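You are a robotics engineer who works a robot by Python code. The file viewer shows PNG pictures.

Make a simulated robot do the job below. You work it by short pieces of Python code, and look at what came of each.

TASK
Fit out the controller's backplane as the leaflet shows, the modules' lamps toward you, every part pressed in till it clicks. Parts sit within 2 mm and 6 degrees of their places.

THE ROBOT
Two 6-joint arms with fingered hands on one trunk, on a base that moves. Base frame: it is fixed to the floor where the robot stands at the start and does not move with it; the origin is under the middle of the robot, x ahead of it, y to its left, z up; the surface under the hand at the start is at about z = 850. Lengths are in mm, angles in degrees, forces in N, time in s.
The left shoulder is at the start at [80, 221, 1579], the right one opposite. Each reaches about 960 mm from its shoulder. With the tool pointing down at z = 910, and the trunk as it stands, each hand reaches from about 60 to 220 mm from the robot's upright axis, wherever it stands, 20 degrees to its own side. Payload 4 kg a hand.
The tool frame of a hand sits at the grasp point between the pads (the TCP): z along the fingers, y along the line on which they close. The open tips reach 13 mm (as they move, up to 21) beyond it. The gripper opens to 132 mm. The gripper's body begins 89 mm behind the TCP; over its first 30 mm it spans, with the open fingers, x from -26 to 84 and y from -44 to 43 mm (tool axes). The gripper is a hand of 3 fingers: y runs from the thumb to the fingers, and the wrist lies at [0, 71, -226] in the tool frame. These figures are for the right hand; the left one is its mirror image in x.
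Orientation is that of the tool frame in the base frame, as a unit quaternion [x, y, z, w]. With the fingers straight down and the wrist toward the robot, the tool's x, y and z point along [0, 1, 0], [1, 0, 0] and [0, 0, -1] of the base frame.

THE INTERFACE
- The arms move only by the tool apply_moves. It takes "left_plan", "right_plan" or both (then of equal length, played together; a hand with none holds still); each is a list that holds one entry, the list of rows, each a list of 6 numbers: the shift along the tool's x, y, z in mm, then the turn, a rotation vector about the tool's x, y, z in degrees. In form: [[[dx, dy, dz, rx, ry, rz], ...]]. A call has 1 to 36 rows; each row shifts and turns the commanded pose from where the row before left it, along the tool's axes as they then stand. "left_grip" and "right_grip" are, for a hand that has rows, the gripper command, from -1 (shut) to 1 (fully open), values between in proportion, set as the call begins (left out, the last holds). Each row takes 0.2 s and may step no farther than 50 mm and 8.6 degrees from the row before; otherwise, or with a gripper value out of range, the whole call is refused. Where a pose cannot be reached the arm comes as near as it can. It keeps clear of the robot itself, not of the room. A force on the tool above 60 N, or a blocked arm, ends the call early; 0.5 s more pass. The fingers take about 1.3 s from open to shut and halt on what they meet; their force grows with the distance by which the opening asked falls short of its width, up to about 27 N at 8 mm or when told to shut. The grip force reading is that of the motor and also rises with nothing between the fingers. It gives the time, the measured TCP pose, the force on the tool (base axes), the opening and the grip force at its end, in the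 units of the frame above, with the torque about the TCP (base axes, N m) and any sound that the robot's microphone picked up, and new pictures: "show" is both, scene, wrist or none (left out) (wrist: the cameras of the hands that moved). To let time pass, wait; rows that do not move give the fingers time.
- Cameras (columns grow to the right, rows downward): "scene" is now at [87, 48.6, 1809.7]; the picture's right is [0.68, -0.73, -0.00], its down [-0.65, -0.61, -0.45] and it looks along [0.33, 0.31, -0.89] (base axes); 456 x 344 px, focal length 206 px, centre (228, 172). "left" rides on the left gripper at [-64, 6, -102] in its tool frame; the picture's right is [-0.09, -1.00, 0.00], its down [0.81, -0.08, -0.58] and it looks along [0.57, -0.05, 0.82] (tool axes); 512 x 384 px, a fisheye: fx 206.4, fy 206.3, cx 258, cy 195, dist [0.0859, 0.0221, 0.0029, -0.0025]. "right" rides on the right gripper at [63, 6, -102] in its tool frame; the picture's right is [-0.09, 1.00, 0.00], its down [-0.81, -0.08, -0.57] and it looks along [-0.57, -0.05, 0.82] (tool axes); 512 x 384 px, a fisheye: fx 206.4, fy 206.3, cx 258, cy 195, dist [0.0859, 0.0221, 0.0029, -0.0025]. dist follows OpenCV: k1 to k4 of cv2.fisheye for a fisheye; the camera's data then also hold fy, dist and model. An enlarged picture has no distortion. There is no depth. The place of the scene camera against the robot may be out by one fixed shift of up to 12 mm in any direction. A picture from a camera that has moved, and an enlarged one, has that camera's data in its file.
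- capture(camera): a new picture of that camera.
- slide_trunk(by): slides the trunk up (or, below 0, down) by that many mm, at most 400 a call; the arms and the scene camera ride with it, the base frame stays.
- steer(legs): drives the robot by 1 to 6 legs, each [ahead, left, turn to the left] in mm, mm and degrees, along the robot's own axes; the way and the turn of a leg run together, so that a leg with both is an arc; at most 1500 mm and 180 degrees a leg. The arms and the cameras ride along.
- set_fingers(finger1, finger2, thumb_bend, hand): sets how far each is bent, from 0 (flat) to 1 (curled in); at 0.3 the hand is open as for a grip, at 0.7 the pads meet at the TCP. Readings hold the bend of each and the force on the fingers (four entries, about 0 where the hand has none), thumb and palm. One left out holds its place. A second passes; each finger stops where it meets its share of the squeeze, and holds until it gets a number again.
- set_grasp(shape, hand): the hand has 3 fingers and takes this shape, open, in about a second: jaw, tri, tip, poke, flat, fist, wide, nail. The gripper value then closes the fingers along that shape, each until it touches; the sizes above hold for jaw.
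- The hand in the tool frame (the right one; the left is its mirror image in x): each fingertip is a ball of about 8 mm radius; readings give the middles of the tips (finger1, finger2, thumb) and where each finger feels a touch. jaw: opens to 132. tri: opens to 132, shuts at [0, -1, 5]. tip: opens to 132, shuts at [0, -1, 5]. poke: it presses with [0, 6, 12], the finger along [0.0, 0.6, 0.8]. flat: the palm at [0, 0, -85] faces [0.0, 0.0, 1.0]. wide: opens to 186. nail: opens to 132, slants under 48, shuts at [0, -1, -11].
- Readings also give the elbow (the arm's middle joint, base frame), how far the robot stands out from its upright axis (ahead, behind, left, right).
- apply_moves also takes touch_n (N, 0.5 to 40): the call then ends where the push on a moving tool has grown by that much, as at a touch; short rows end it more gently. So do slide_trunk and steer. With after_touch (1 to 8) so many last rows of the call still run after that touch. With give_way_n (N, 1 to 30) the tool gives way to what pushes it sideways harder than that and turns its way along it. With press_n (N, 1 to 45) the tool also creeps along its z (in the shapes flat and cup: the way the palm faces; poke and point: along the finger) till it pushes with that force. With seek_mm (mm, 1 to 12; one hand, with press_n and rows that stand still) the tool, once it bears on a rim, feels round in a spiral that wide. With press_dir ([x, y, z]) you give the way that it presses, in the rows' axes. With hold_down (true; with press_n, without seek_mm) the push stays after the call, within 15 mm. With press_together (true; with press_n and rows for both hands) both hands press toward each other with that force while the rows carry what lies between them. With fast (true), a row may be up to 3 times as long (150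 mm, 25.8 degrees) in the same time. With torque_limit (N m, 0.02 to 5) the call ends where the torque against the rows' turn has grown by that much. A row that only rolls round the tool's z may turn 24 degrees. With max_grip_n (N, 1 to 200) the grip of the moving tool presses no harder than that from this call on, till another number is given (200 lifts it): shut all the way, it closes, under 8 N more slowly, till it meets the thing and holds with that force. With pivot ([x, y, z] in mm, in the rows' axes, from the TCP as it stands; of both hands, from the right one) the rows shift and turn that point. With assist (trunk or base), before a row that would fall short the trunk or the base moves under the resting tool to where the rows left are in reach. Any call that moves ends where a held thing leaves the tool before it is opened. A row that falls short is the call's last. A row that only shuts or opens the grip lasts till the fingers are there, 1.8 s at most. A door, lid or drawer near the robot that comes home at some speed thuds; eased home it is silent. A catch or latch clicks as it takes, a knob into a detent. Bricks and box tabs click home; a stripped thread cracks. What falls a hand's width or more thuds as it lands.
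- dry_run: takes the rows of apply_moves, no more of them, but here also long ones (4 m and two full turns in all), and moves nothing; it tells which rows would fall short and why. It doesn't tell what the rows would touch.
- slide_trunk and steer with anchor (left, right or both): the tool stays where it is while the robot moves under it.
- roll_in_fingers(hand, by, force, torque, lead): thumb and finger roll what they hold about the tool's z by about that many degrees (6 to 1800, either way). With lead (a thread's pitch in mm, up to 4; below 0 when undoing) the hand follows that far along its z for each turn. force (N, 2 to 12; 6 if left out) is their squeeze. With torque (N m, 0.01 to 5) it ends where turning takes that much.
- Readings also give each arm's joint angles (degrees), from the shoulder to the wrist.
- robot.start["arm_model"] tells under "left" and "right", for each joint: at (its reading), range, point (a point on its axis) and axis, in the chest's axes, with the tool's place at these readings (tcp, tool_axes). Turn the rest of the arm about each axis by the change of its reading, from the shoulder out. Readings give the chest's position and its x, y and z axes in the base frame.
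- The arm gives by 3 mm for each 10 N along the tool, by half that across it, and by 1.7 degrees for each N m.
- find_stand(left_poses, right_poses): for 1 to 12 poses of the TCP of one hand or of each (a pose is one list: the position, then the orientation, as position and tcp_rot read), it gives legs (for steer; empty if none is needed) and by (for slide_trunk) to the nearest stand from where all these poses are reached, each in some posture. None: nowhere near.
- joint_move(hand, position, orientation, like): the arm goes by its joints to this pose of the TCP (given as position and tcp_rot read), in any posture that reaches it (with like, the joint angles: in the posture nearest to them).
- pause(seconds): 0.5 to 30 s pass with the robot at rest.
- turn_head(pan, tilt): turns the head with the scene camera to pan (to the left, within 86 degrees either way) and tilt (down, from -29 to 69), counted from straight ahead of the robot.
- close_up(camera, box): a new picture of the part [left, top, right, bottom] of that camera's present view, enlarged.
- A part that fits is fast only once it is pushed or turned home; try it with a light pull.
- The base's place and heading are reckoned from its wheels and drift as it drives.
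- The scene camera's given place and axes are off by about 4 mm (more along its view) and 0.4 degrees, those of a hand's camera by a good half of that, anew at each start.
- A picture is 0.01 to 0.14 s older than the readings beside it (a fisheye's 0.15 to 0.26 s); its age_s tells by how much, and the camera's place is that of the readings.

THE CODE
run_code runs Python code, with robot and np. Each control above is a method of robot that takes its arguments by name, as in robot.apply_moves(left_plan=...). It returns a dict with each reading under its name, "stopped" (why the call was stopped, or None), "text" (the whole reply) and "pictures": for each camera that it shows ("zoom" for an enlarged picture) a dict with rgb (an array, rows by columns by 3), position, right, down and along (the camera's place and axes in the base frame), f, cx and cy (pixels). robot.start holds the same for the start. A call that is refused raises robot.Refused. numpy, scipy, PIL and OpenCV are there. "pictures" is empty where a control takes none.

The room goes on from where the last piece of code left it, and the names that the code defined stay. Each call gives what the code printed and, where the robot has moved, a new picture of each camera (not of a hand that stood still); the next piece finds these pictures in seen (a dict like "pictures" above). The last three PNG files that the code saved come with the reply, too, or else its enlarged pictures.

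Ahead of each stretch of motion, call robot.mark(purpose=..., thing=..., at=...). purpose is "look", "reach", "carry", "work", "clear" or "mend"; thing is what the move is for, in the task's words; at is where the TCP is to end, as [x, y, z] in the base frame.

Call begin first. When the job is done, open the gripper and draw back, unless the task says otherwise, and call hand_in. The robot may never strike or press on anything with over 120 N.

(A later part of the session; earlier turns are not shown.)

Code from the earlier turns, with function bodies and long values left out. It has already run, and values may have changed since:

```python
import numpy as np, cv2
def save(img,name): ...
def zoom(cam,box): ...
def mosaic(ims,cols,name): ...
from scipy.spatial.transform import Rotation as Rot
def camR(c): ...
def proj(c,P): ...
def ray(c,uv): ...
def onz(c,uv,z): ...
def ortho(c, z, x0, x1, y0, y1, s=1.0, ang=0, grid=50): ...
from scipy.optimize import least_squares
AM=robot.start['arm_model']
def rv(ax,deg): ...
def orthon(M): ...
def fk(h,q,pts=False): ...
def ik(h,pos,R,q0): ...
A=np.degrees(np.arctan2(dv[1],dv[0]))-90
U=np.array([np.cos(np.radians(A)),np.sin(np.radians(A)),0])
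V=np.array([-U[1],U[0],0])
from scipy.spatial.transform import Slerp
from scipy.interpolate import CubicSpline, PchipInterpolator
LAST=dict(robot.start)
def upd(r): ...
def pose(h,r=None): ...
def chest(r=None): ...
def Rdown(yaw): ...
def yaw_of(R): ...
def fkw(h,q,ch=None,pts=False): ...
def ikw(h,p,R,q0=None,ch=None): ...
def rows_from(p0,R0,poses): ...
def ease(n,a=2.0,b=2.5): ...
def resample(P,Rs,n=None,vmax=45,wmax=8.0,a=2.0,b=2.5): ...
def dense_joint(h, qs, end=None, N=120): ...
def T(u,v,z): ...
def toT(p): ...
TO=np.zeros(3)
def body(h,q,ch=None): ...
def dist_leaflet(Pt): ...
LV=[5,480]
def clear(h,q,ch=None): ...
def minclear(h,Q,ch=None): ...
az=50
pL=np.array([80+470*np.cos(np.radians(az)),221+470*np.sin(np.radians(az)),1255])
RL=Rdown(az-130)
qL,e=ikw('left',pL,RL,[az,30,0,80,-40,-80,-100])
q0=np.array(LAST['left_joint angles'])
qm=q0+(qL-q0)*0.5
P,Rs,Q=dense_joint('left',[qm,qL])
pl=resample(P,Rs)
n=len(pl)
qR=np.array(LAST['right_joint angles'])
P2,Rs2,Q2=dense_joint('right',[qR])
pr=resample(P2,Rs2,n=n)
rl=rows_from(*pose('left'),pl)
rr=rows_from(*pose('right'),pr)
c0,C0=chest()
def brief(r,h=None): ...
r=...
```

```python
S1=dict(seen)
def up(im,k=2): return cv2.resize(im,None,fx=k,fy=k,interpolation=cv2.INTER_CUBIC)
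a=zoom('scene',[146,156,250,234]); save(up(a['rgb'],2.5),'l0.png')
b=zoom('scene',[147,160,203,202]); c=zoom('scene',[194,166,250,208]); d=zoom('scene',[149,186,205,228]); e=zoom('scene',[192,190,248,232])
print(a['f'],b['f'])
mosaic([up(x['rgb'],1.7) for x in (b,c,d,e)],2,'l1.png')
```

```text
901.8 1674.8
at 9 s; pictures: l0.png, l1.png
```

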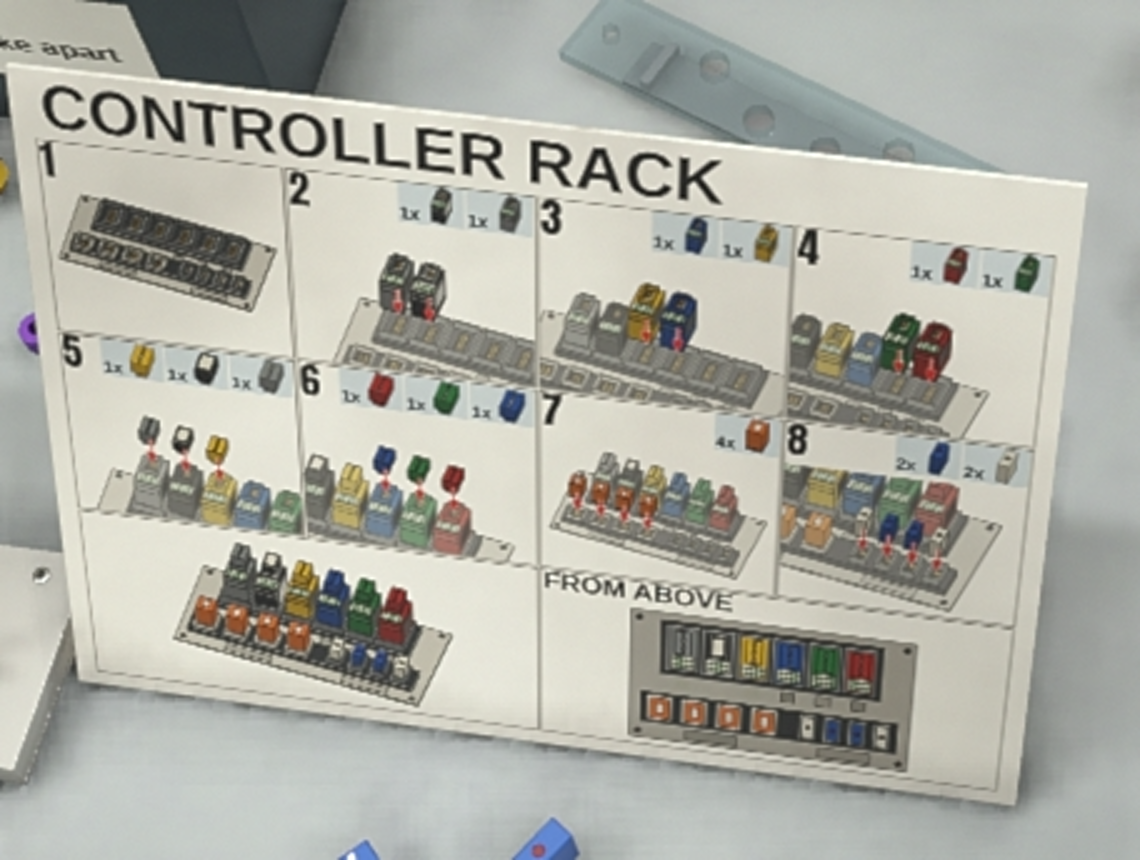

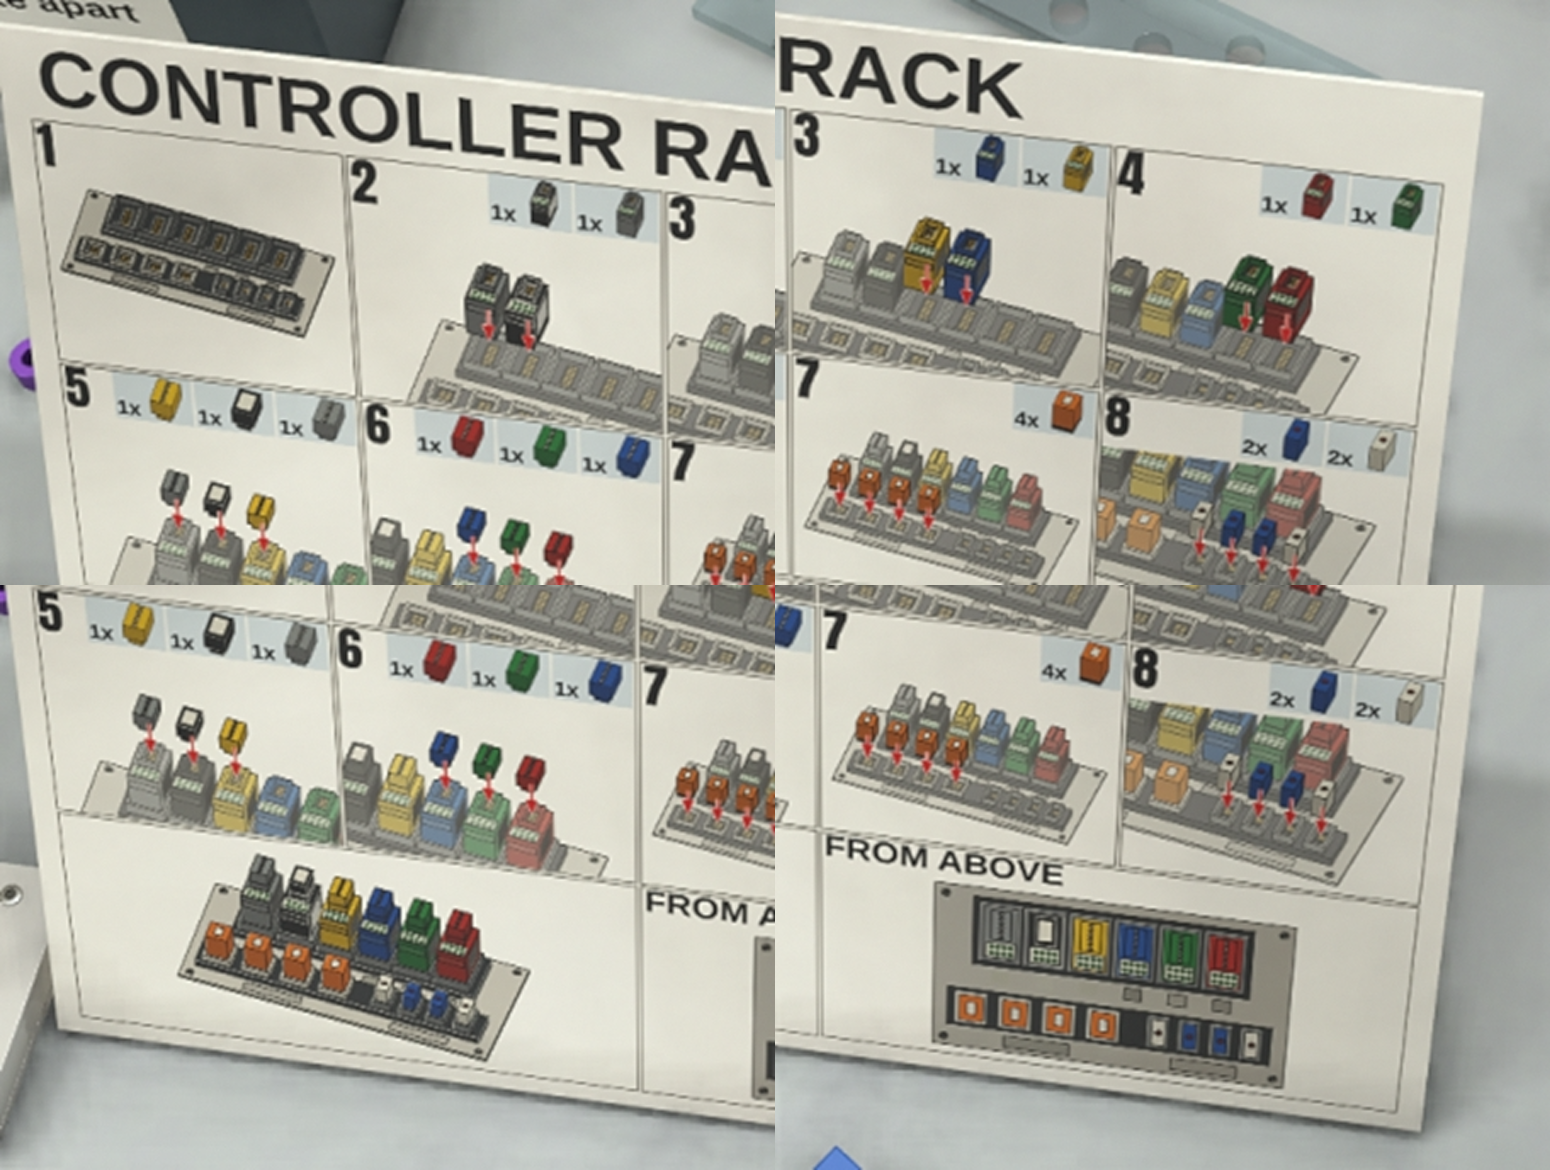

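```python
def orthoT(cs,z,u0,u1,v0,v1,s=1.0,grid=50):
    us=np.arange(u1,u0,-1/s); vs=np.arange(v1,v0,-1/s)
    Vv,Uu=np.meshgrid(vs,us)
    P=Uu[...,None]*U+Vv[...,None]*V+np.array([0,0,z])+TO
    im=np.zeros(P.shape[:2]+(3,),np.uint8); best=np.full(P.shape[:2],-1e9)
    for c in (cs if isinstance(cs,list) else [cs]):
        uv=proj(c,P).astype(np.float32); H,W=c['rgb'].shape[:2]
        m=np.minimum(np.minimum(uv[...,0],W-1-uv[...,0]),np.minimum(uv[...,1],H-1-uv[...,1]))
        t=cv2.remap(np.ascontiguousarray(c['rgb']),uv[...,0],uv[...,1],cv2.INTER_CUBIC)
        k=(m>best)&(m>=0); im[k]=t[k]; best[k]=m[k]
    if grid:
        for g in np.arange(np.ceil(u0/grid)*grid,u1,grid):
            r=int(round((u1-g)*s)); cv2.line(im,(0,r),(8,r),(255,0,255),1); cv2.putText(im,str(int(g)),(10,r+4),0,0.4,(255,0,255),1)
        for g in np.arange(np.ceil(v0/grid)*grid,v1,grid):
            r=int(round((v1-g)*s)); cv2.line(im,(r,0),(r,8),(255,0,255),1); cv2.putText(im,str(int(g)),(r-12,22),0,0.4,(255,0,255),1)
    return im
tiles=[]
for x0 in range(24,380,68):
    for y0 in range(120,280,50):
        tiles.append(zoom('scene',[x0,y0,x0+76,y0+57]))
ST1=tiles
save(orthoT(tiles,850,290,1050,250,1250,1.4),'a.png')
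save(orthoT(tiles,850,290,1050,-680,320,1.4),'b.png')
lt=[zoom('left',[x0,y0,x0+128,y0+96]) for x0 in (40,140,220,300) for y0 in (30,110,190)]
LT1=lt
save(orthoT(lt,850,290,1050,200,1200,1.4),'c.png')
```

```text
at 9 s; pictures: a.png, b.png, c.png
```

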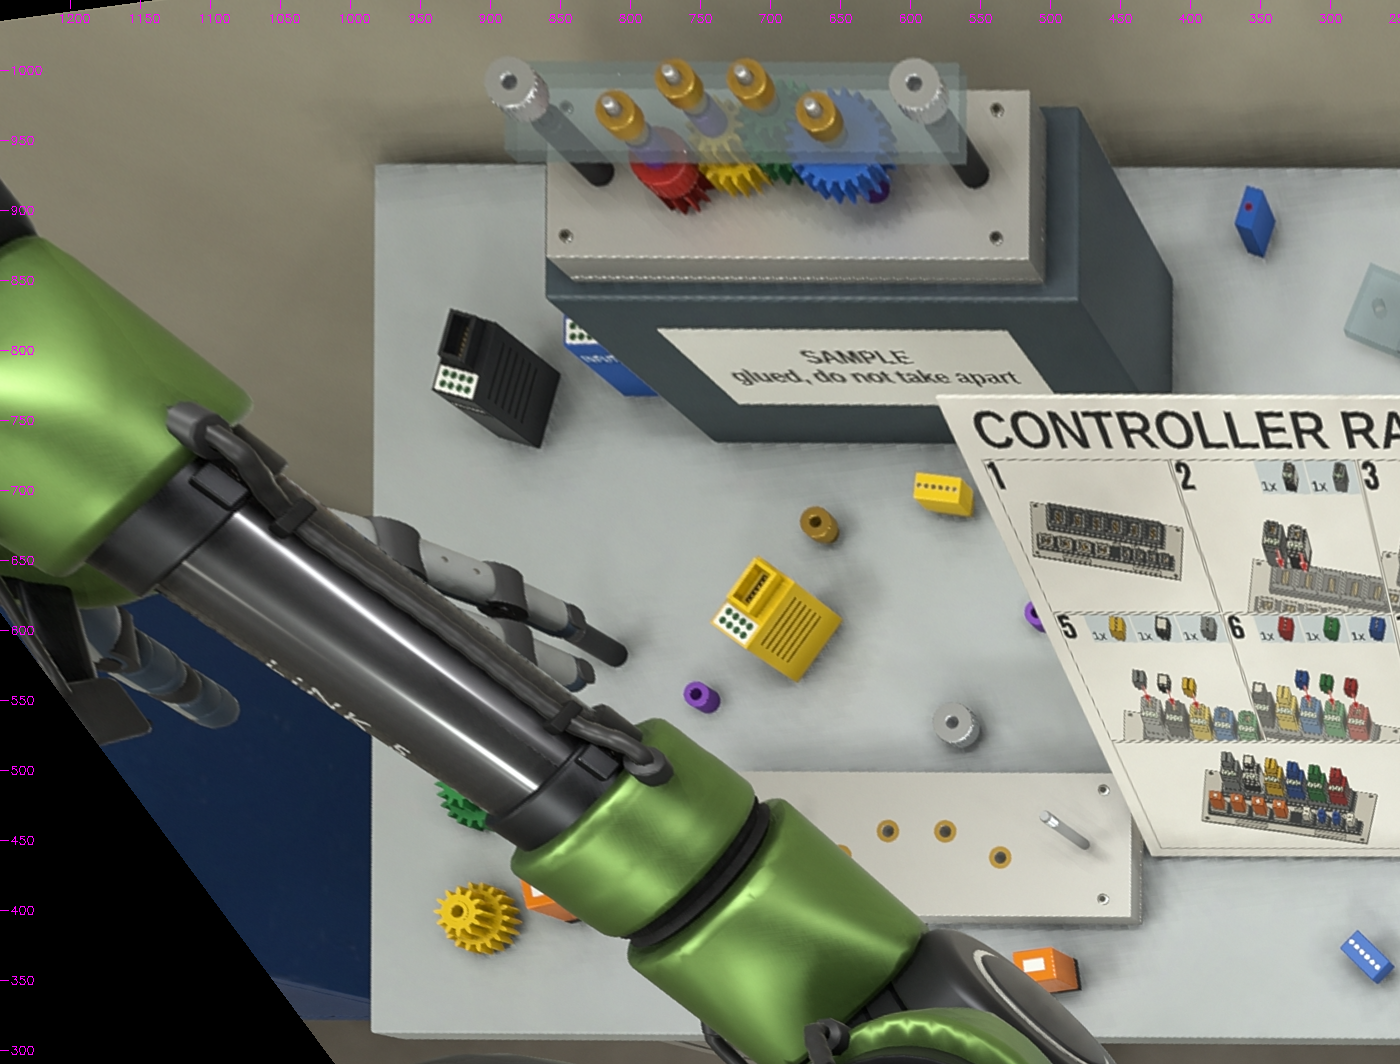

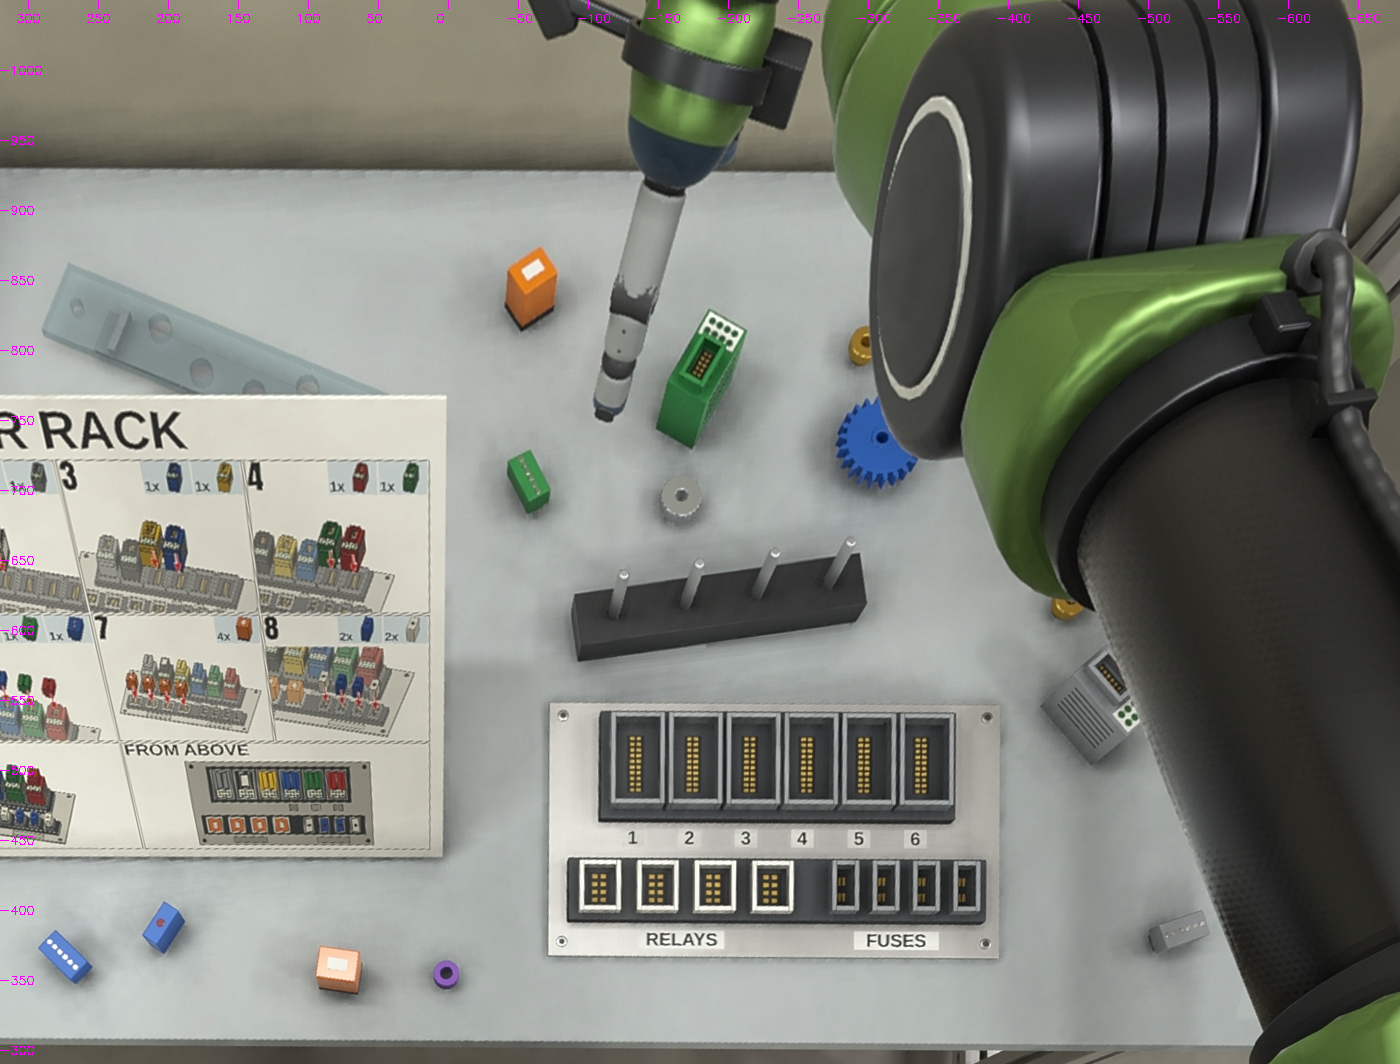

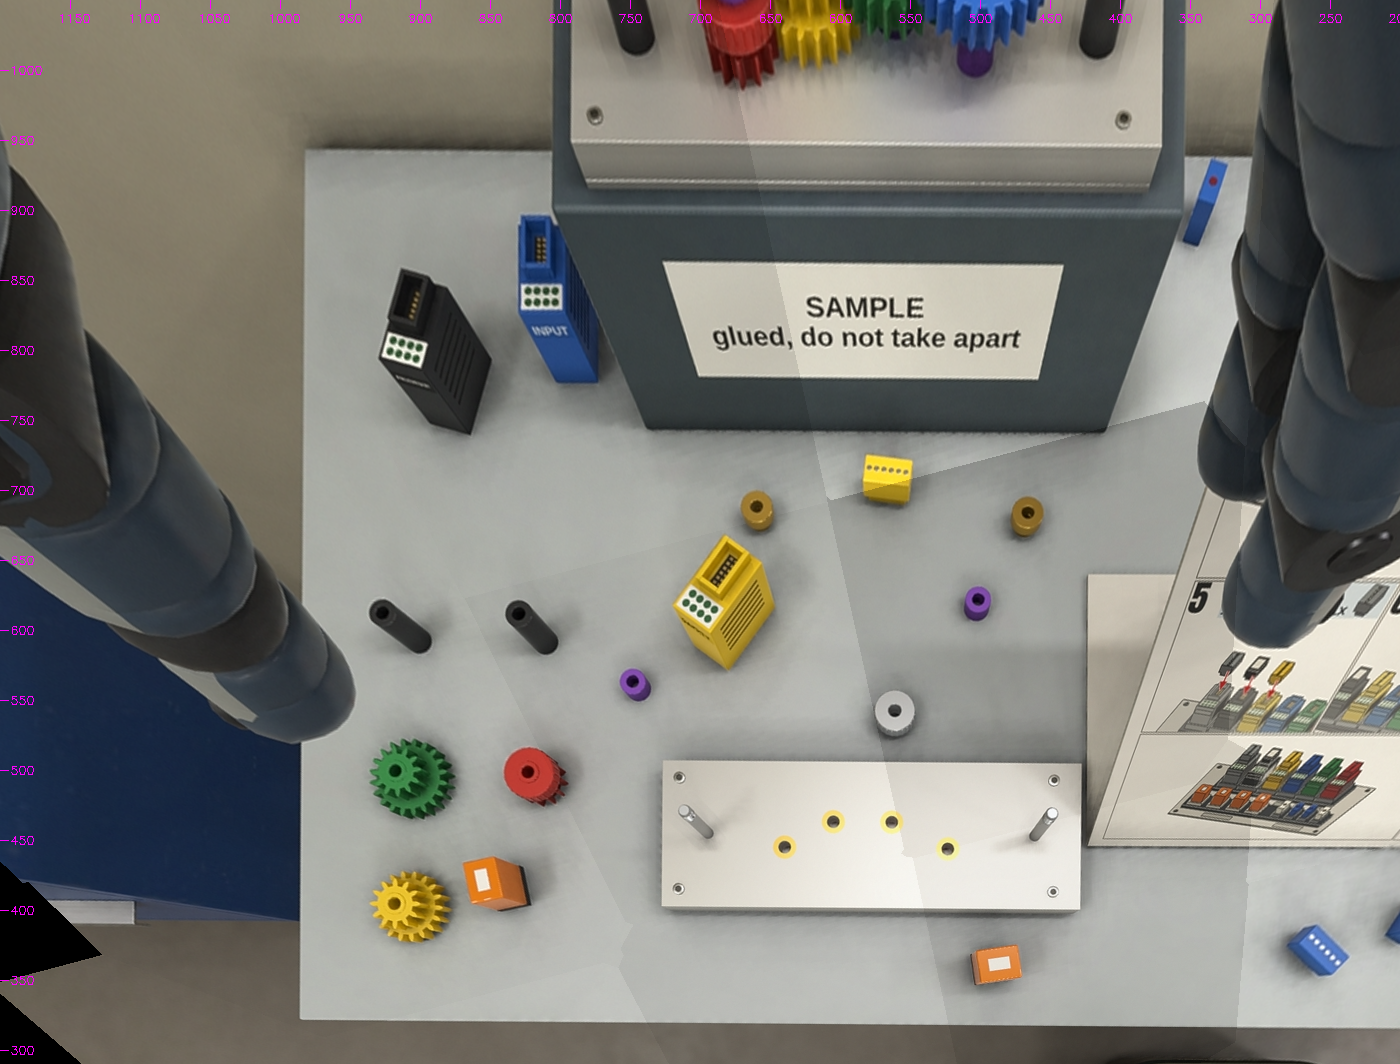

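```python
RT1=[zoom('right',[x0,y0,x0+110,y0+90]) for x0 in (70,150,230,310) for y0 in (0,70,140,210)]
save(orthoT(RT1,850,290,1000,-680,320,1.4),'a.png')
a=zoom('right',[90,0,260,100]); b=zoom('right',[230,0,400,100]); c=zoom('right',[200,220,350,320]); d=zoom('left',[100,190,200,270])
mosaic([x['rgb'] for x in (a,b,c,d)],2,'b.png')
```

```text
at 9 s; pictures: a.png, b.png
```

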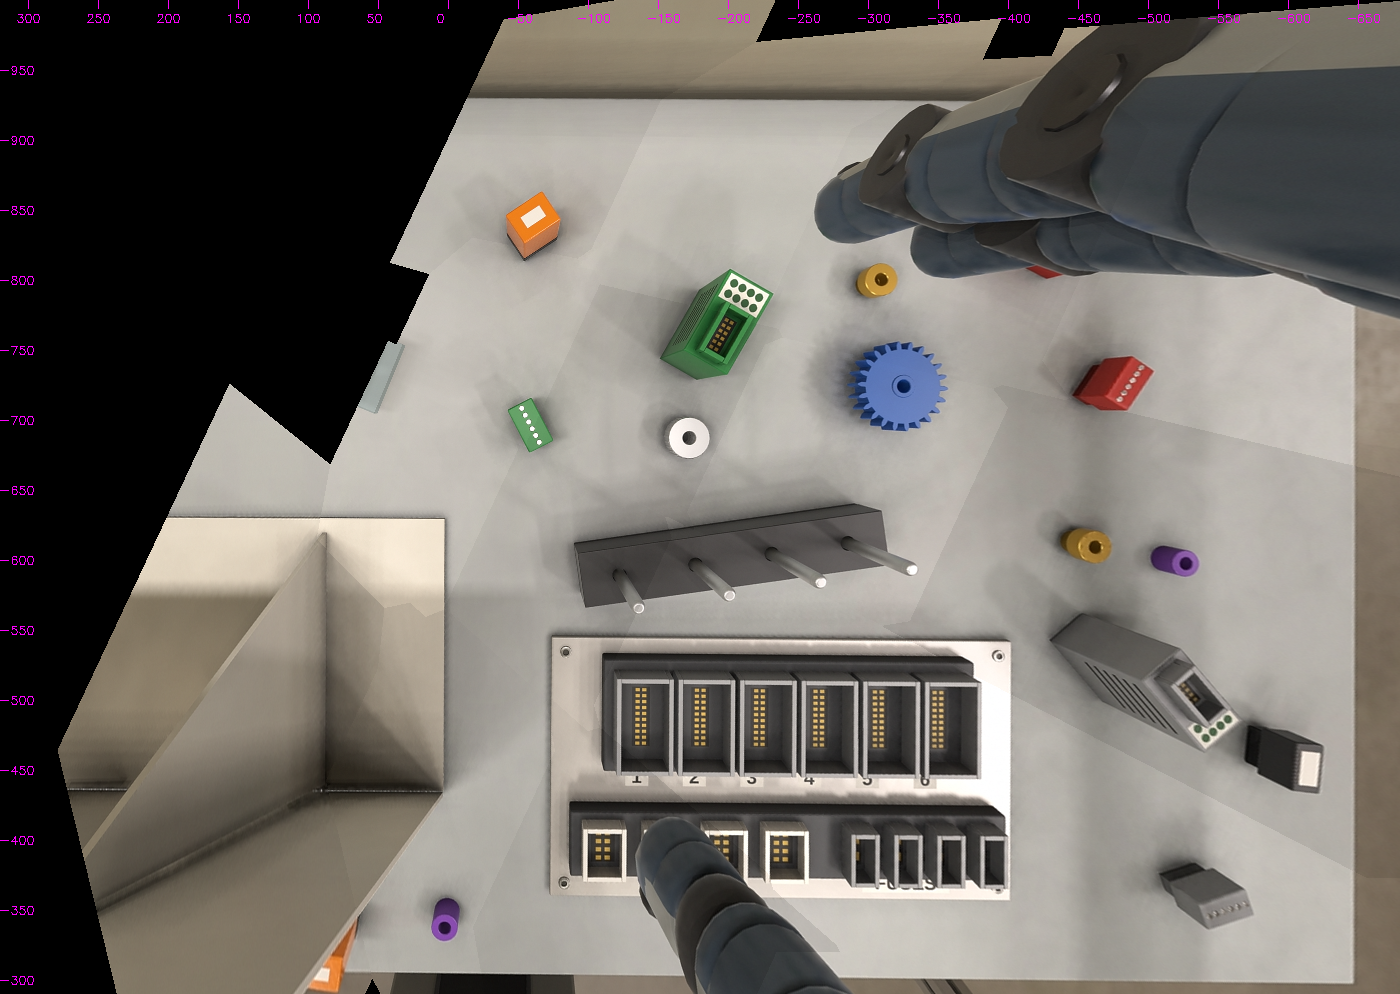

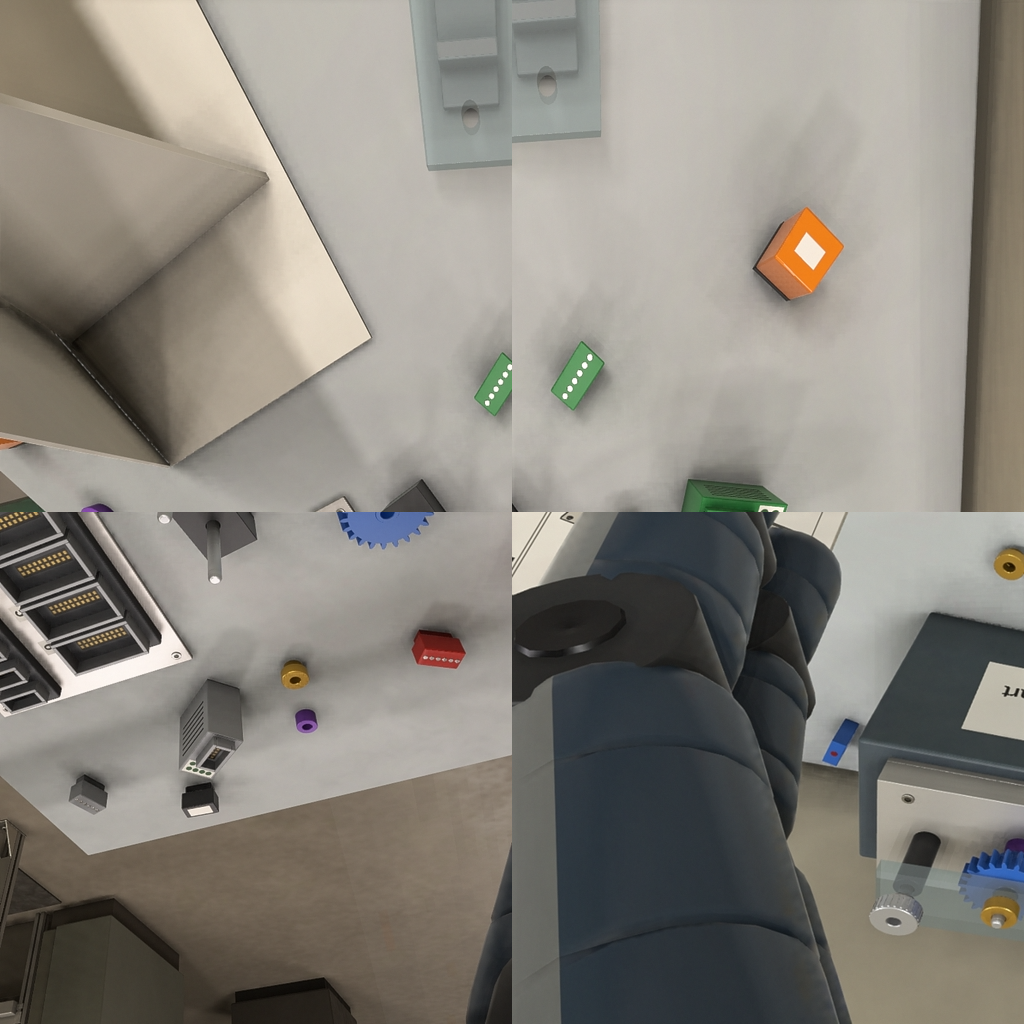

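```python
CAM={'scene':S1['scene'],'left':S1['left'],'right':S1['right']}
def zat(cam,P,half,cur=None):
    # enlarged view centred on the world point P, covering +-half mm
    c=cur or CAM[cam]; P=np.asarray(P,float); uv=proj(c,P)
    dist=np.linalg.norm(P-c['position']); d=(P-c['position'])/dist
    e1=np.cross(d,camR(c)[1]); e1/=np.linalg.norm(e1); e2=np.cross(d,e1)
    q=proj(c,np.array([P+e1*half,P-e1*half,P+e2*half,P-e2*half])); w=np.abs(q-uv).max()
    H,W=c['rgb'].shape[:2]; wx,wy=(w*4/3,w) if cam=='scene' else (w,w)
    wx=max(wx,6); wy=max(wy,6)
    x0=np.clip(uv[0]-wx,0,W-2*wx); y0=np.clip(uv[1]-wy,0,H-2*wy)
    return zoom(cam,[x0,y0,x0+2*wx,y0+2*wy])
def ticks(im,k=1):
    im=np.ascontiguousarray(im).copy()
    for x in range(0,int(im.shape[1]/k),50):
        cv2.line(im,(int(x*k),0),(int(x*k),6),(255,0,255),1); cv2.putText(im,str(x),(int(x*k)+2,16),0,0.35,(255,0,255),1)
    for y in range(50,int(im.shape[0]/k),50):
        cv2.line(im,(0,int(y*k)),(6,int(y*k)),(255,0,255),1); cv2.putText(im,str(y),(8,int(y*k)+4),0,0.35,(255,0,255),1)
    return im
Z={}
Z['gr']=zat('right',T(757,-178,885),55); Z['gy']=zat('right',T(540,-460,885),60); Z['rl']=zat('right',T(830,-58,865),35)
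Z['ye']=zat('left',T(600,680,885),60); Z['bk']=zat('left',T(770,875,885),65); Z['bl']=zat('left',T(805,788,885),65)
mosaic([ticks(Z[k]['rgb']) for k in ['gr','gy','rl','ye','bk','bl']],3,'a.png')
Z['p1']=zat('right',T(385,-520,865),35); Z['p2']=zat('right',T(465,-580,865),35); Z['p3']=zat('right',T(725,-460,865),35)
Z['p4']=zat('left',T(700,565,865),35); Z['p5']=zat('left',T(380,200,865),35); Z['p6']=zat('left',T(418,835,865),35)
mosaic([ticks(Z[k]['rgb']) for k in ['p1','p2','p3','p4','p5','p6']],3,'b.png')
Z['s1']=zat('right',T(500,-150,870),60); Z['s2']=zat('right',T(410,-320,865),70); Z['s3']=zat('right',T(400,-140,865),70)
mosaic([ticks(Z[k]['rgb']) for k in ['s1','s2','s3']],3,'c.png')
print({k:(v['f'],v['rgb'].shape) for k,v in Z.items()})
```

```text
{'gr': (1260.3, (512, 512, 3)), 'gy': (1910.0, (512, 512, 3)), 'rl': (1132.5, (512, 512, 3)), 'ye': (1910.0, (512, 512, 3)), 'bk': (1910.0, (512, 512, 3)), 'bl': (1910.0, (512, 512, 3)), 'p1': (1910.0, (512, 512, 3)), 'p2': (1910.0, (512, 512, 3)), 'p3': (1910.0, (512, 512, 3)), 'p4': (1910.0, (512, 512, 3)), 'p5': (1687.4, (512, 512, 3)), 'p6': (1910.0, (512, 512, 3)), 's1': (1390.9, (512, 512, 3)), 's2': (1594.4, (512, 512, 3)), 's3': (1153.6, (512, 512, 3))}
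at 9 s; pictures: a.png, b.png, c.png
```

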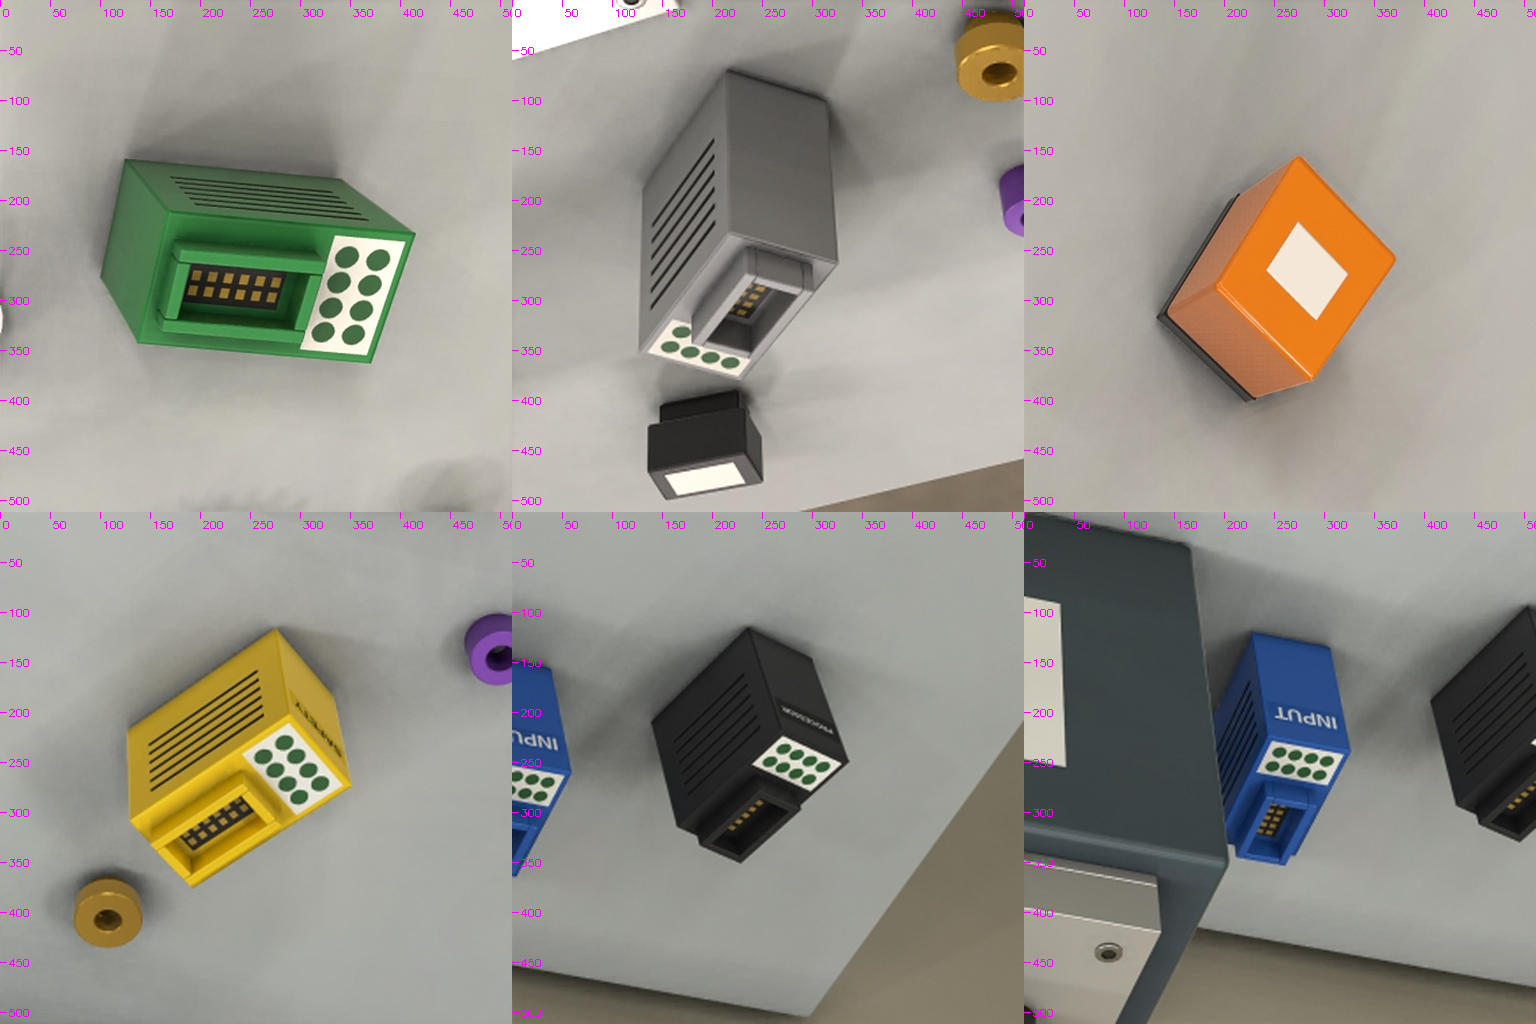

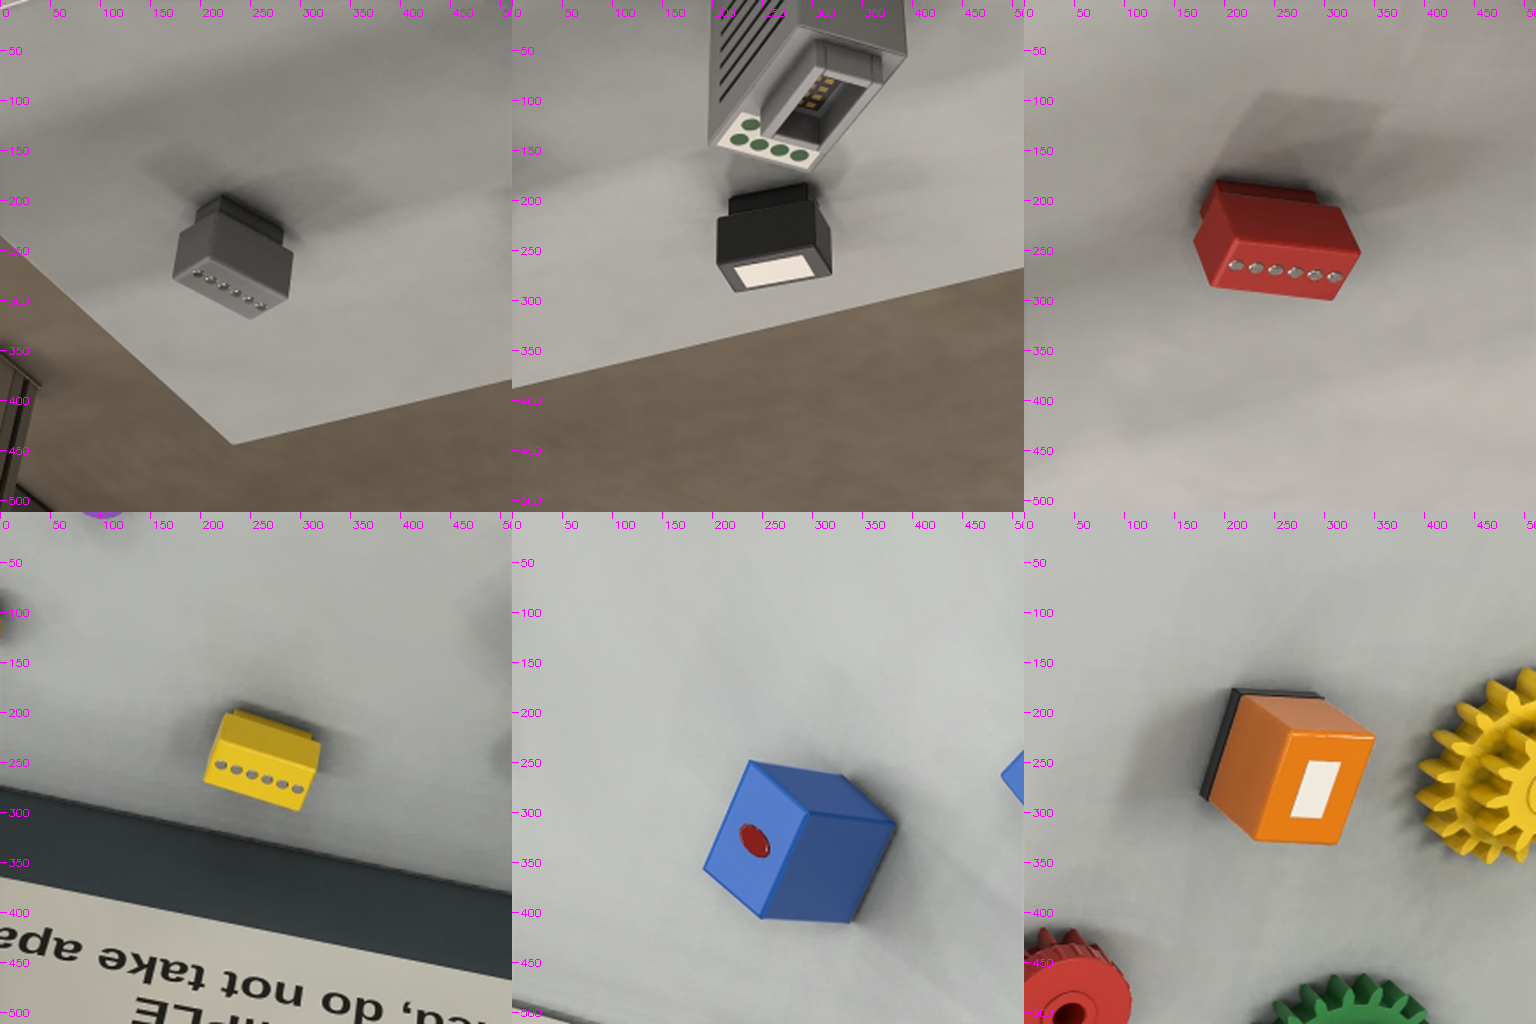

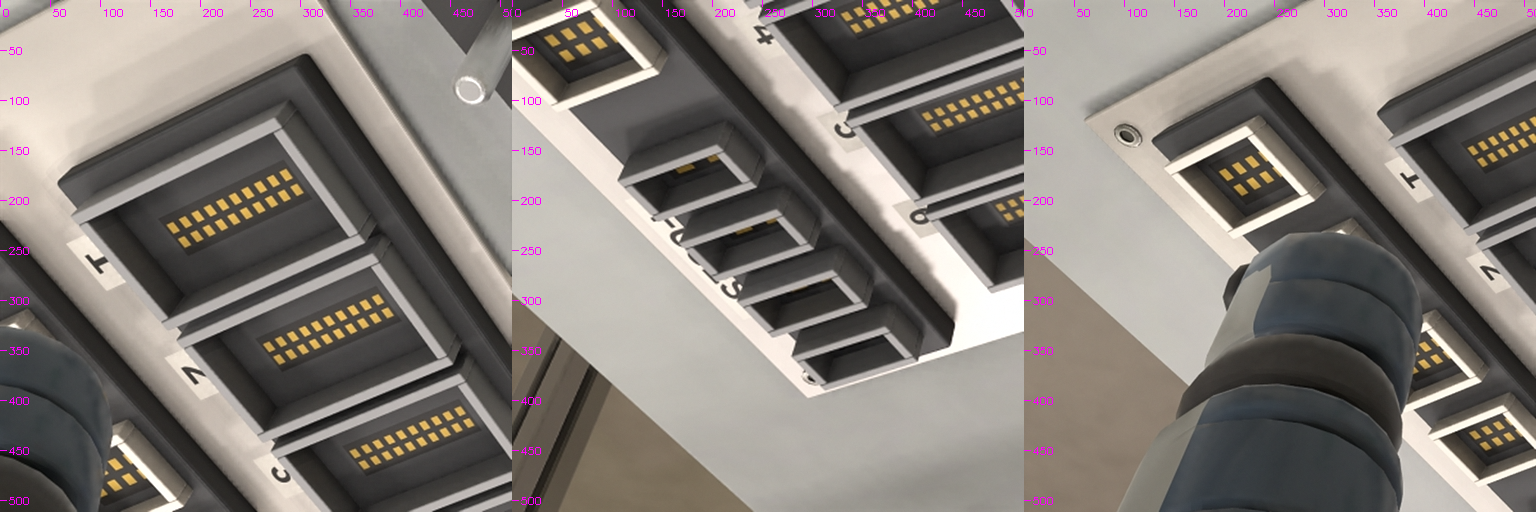

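```python
def Rz(a): return rv([0,0,1],a)
def fitbox(c,top,bot,init,z0=850,extra=None):
    # top: list of 4 px (or None) in cyclic order, first edge = long side ; bot: the same below
    best=None
    for s in (1,-1):
        sg=[(-1,-s),(1,-s),(1,s),(-1,s)]
        def f(x):
            o=[]
            for k in range(4):
                for px,zz in ((top[k],x[5]),(bot[k],0)):
                    if px is None: continue
                    P=np.array([x[0],x[1],z0])+Rz(x[2])@np.array([sg[k][0]*x[3]/2,sg[k][1]*x[4]/2,zz])
                    o+=list(proj(c,P)-px)
            return np.array(o)
        for yaw in (0,90,180,270):
            so=least_squares(f,[init[0],init[1],yaw,40,25,40],bounds=([-1e4,-1e4,-720,5,5,5],[1e4,1e4,720,200,200,200]))
            if best is None or so.cost<best.cost: best=so
    x=best.x; t=toT(np.array([x[0],x[1],z0])); print('uv',t[:2],'yawT',round((x[2]-A)%360,1),'LWH',x[3:],'rms',round(np.sqrt(np.mean(best.fun**2)),2)); return x
xg=fitbox(Z['gr'],[(415,234),(169,211),(138,343),(371,362)],[(340,179),(126,159),(100,277),None],T(757,-178,0))
xy=fitbox(Z['gy'],[(127,351),(217,233),(326,262),(229,380)],[(130,188),(215,69),(315,100),None],T(545,-455,0))
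xye=fitbox(Z['ye'],[(289,202),(130,310),None,(351,273)],[(276,116),(127,218),None,(334,184)],T(600,680,0))
xb=fitbox(Z['bk'],[(271,224),(165,314),None,(337,250)],[(237,115),(139,209),None,(301,147)],T(770,875,0))
xr=fitbox(Z['rl'],[(274,156),(192,286),(288,380),(372,259)],[(214,196),(134,316),(225,400),None],T(830,-58,0))
xr=fitbox(Z['p6'],[(268,220),(231,329),(314,333),(352,224)],[(209,176),(176,284),None,(298,180)],T(415,838,0))
xf=fitbox(Z['p5'],[(238,248),(191,357),(250,405),(297,299)],[(331,263),None,(339,411),(385,313)],T(385,200,0))
xp=fitbox(Z['p3'],[(213,236),(337,253),(308,301),(187,286)],[(195,192),(315,208),None,(169,242)],T(735,-460,0),z0=860)
```

```text
uv [ 761.4 -178.2] yawT 150.1 LWH [56.5 30.1 51. ] rms 0.61
uv [ 531.2 -459.6] yawT 40.6 LWH [57.  30.4 51.2] rms 0.6
uv [602.9 675.8] yawT 324.0 LWH [56.3 29.9 50.4] rms 0.43
uv [770.8 871.6] yawT 343.3 LWH [55.8 29.7 51.1] rms 1.34
uv [831.8 -59.8] yawT 213.3 LWH [22.  27.8 33.8] rms 1.85
uv [415.2 835.6] yawT 12.0 LWH [27.9 22.  35.3] rms 1.74
uv [390.8 199.4] yawT 326.8 LWH [27.7 11.9 26.9] rms 0.79
uv [ 725.4 -455.6] yawT 325.5 LWH [31.5 17.7 14.6] rms 0.66
at 9 s; pictures: none, as the robot has not moved
```

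```python
KIN={}
for h in ['left','right']:
    m=AM[h]
    q=np.zeros(7); q[1]=84.0; q[3]=12.1
    p,R,P=fk(h,q,True)
    # wrist centre = point of J6 ; axes at this posture
    def axes(h,q):
        m=AM[h]; R=np.eye(3); out=[]
        for i in range(7):
            out.append(R@np.array(m['axis'][i])); R=R@rv(m['axis'][i],q[i]-m['at'][i])
        return np.array(out)
    ax=axes(h,q)
    KIN[h]=dict(S=P[1],w=R.T@(P[5]-p),R0=R,ax=ax,P=P)
    print(h,np.round(P[[1,3,5]],1),np.round(ax,3).tolist(),KIN[h]['w'])
```

```text
left [[ 74.1 219.4   0.6]
 [451.  219.4   0.6]
 [795.2 219.4   0.5]] [[-0.004, -0.001, 1.0], [0.0, -1.0, -0.001], [0.0, 0.0, 0.0], [-0.0, -1.0, -0.001], [-0.994, 0.0, -0.11], [0.0, -1.0, -0.001], [-0.994, 0.0, -0.11]] [  -0.1   70.8 -225.6]
right [[  74.1 -222.3    0.2]
 [ 451.  -222.3    0.1]
 [ 795.1 -222.3    0.1]] [[0.004, 0.001, -1.0], [0.0, -1.0, -0.001], [0.0, 0.0, 0.0], [0.0, -1.0, -0.001], [0.994, -0.0, 0.11], [-0.0, -1.0, -0.001], [0.994, -0.0, 0.11]] [   0.    70.7 -225.6]
at 9 s; pictures: none, as the robot has not moved
```

```python
L1,L2=376.9,344.15
Bm=rv([0,-1,0],6.33)
LO=np.array([-107,-66,-1,2,-164,-115,-172.]); HI=np.array([107,124,1,147,164,115,172.])
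def aik(h,p,R,ch):
    c,C=ch; p=C.T@(np.asarray(p,float)-c); R=C.T@R; K=KIN[h]
    W=p+R@K['w']-K['S']; az=np.degrees(np.arctan2(W[1],W[0])); rho=np.hypot(W[0],W[1]); D=np.linalg.norm(W)
    if D>L1+L2 or D<100: return [],D
    el=np.degrees(np.arctan2(W[2],rho))
    b=np.degrees(np.arccos((D*D-L1*L1-L2*L2)/(2*L1*L2))); a1=np.degrees(np.arctan2(L2*np.sin(np.radians(b)),L1+L2*np.cos(np.radians(b))))
    p1=el-a1; sg=-1 if h=='left' else 1
    M=Bm.T@(Rz(az)@rv([0,-1,0],p1+b)).T@R@K['R0'].T@Bm
    bb=np.degrees(np.arccos(np.clip(M[0,0],-1,1))); e1=np.degrees(np.arctan2(M[1,0],-M[2,0])); e3=np.degrees(np.arctan2(M[0,1],M[0,2]))
    wrap=lambda x:(x+180)%360-180
    out=[]
    for (x1,x2,x3) in [(e1,bb,e3),(wrap(e1+180),-bb,wrap(e3+180))]:
        out.append(np.array([-sg*az,p1+84,0,b+12.1,sg*x1,-x2,sg*x3]))
    return out,D
def margin(q):
    m=np.minimum(q-LO,HI-q); m[2]=99; return m.min()
def stand(ru,rv_,hd,z): 
    return (T(ru+4*np.cos(np.radians(hd)),rv_+4*np.sin(np.radians(hd)),z),Rz(A+hd))
def RT(psi): return Rdown(A+psi)
for h in ['left','right']:
    print(aik(h,*pose(h),chest()),LAST[h+'_joint angles'])
def reach_str(h,uvz,ch,step=15):
    s=''
    for psi in range(0,360,step):
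        ok=[]
        for b in (0,1):
            good=True
            for dz in (0,70):
                qs,D=aik(h,T(uvz[0],uvz[1],uvz[2]+dz),RT(psi),ch)
                if not qs or D>712 or margin(qs[b])<2 or abs(qs[b][5])<12: good=False;break
                cl=clear(h,qs[b],ch)
                if cl['leaf']<15 or cl['fence']<10: good=False;break
            ok.append(good)
        s+= '#' if all(ok) else ('n' if ok[0] else ('f' if ok[1] else '.'))
    return s
LV=[3,425]
print(' '*22+'0     90    180   270')
for z in (1500,1400,1300,1200):
  for ru in (0,100):
    for rvv in (-200,0,150):
        ch=stand(ru,rvv,0,z)
        print(z,'%4d %5d'%(ru,rvv),' R s3',reach_str('right',(500,-211,905),ch),' L s3',reach_str('left',(500,-211,905),ch))
```

```text
([array([  42.3,   22.2,    0. ,  116.9,  -35.4, -111. , -143.6]), array([ 42.3,  22.2,   0. , 116.9, 144.6, 111. ,  36.4])], np.float64(440.58051278325456)) [42.7, 21.7, 0.0, 118.1, -35.3, -111.1, -144.3]
([], np.float64(727.1758541242299)) [-7.8, 61.1, 0.0, 16.1, 18.6, -113.0, 28.9]
                      0     90    180   270
1500    0  -200  R s3 ........#####n.n#####...  L s3 ....#####n.n#####.......
1500    0     0  R s3 ......#####n.n#####.....  L s3 ...#####n.n#####........
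1500    0   150  R s3 .....#####n.n#####......  L s3 ........................
1500  100  -200  R s3 ........#####n.n#####...  L s3 ....#####n.n####........
1500  100     0  R s3 .......####n.n#####.....  L s3 ..#####n.nn#####........
1500  100   150  R s3 .....####n.n#####.......  L s3 ......#n.n#.............
1400    0  -200  R s3 .........####n.n####....  L s3 .....####n.n####........
1400    0     0  R s3 ........###n.n####......  L s3 ...#####n.n#####........
1400    0   150  R s3 ......####n.n###........  L s3 .......n.n#.............
1400  100  -200  R s3 ..........###n.n####....  L s3 .....####..n###.........
1400  100     0  R s3 ........###n.n###.......  L s3 ...####n..n####.........
1400  100   150  R s3 ......###n..####........  L s3 ...####n.n####..........
1300    0  -200  R s3 ..........###..n##......  L s3 .......##n.n###.........
1300    0     0  R s3 .........##n..##........  L s3 ....####n.n####.........
1300    0   150  R s3 ........##..n##.........  L s3 .....##n..n##...........
1300  100  -200  R s3 ............#n..#.......  L s3 .......##..n#...........
1300  100     0  R s3 ........................  L s3 ....###n..n###..........
1300  100   150  R s3 .........n..#...........  L s3 ..#####n.n#####.........
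1200    0  -200  R s3 ........................  L s3 ........................
1200    0     0  R s3 ........................  L s3 .....###n.n###..........
1200    0   150  R s3 ........................  L s3 ....###n..n###..........
1200  100  -200  R s3 ........................  L s3 ........................
1200  100     0  R s3 ........................  L s3 ......#n..n#............
1200  100   150  R s3 ........................  L s3 .....##n.n####..........
at 9 s; pictures: none, as the robot has not moved
```

```python
a=zoom('right',[0,100,130,260]); b=zoom('left',[60,0,240,110]); c=zoom('scene',[150,240,350,344]); d=zoom('scene',[250,80,340,190])
mosaic([ticks(x['rgb']) for x in (a,b,c,d)],2,'a.png')
Z['col']=a; Z['base']=c; Z['hand']=d; Z['baseL']=b
print(robot.find_stand(right_poses=[list(T(500,-211,905))+list(Rot.from_matrix(RT(0)).as_quat())])['text'])
```

```text
legs: [[225.0, 225.0, 0.0]]
by: 0.0
at 9 s; pictures: scene, a.png
```

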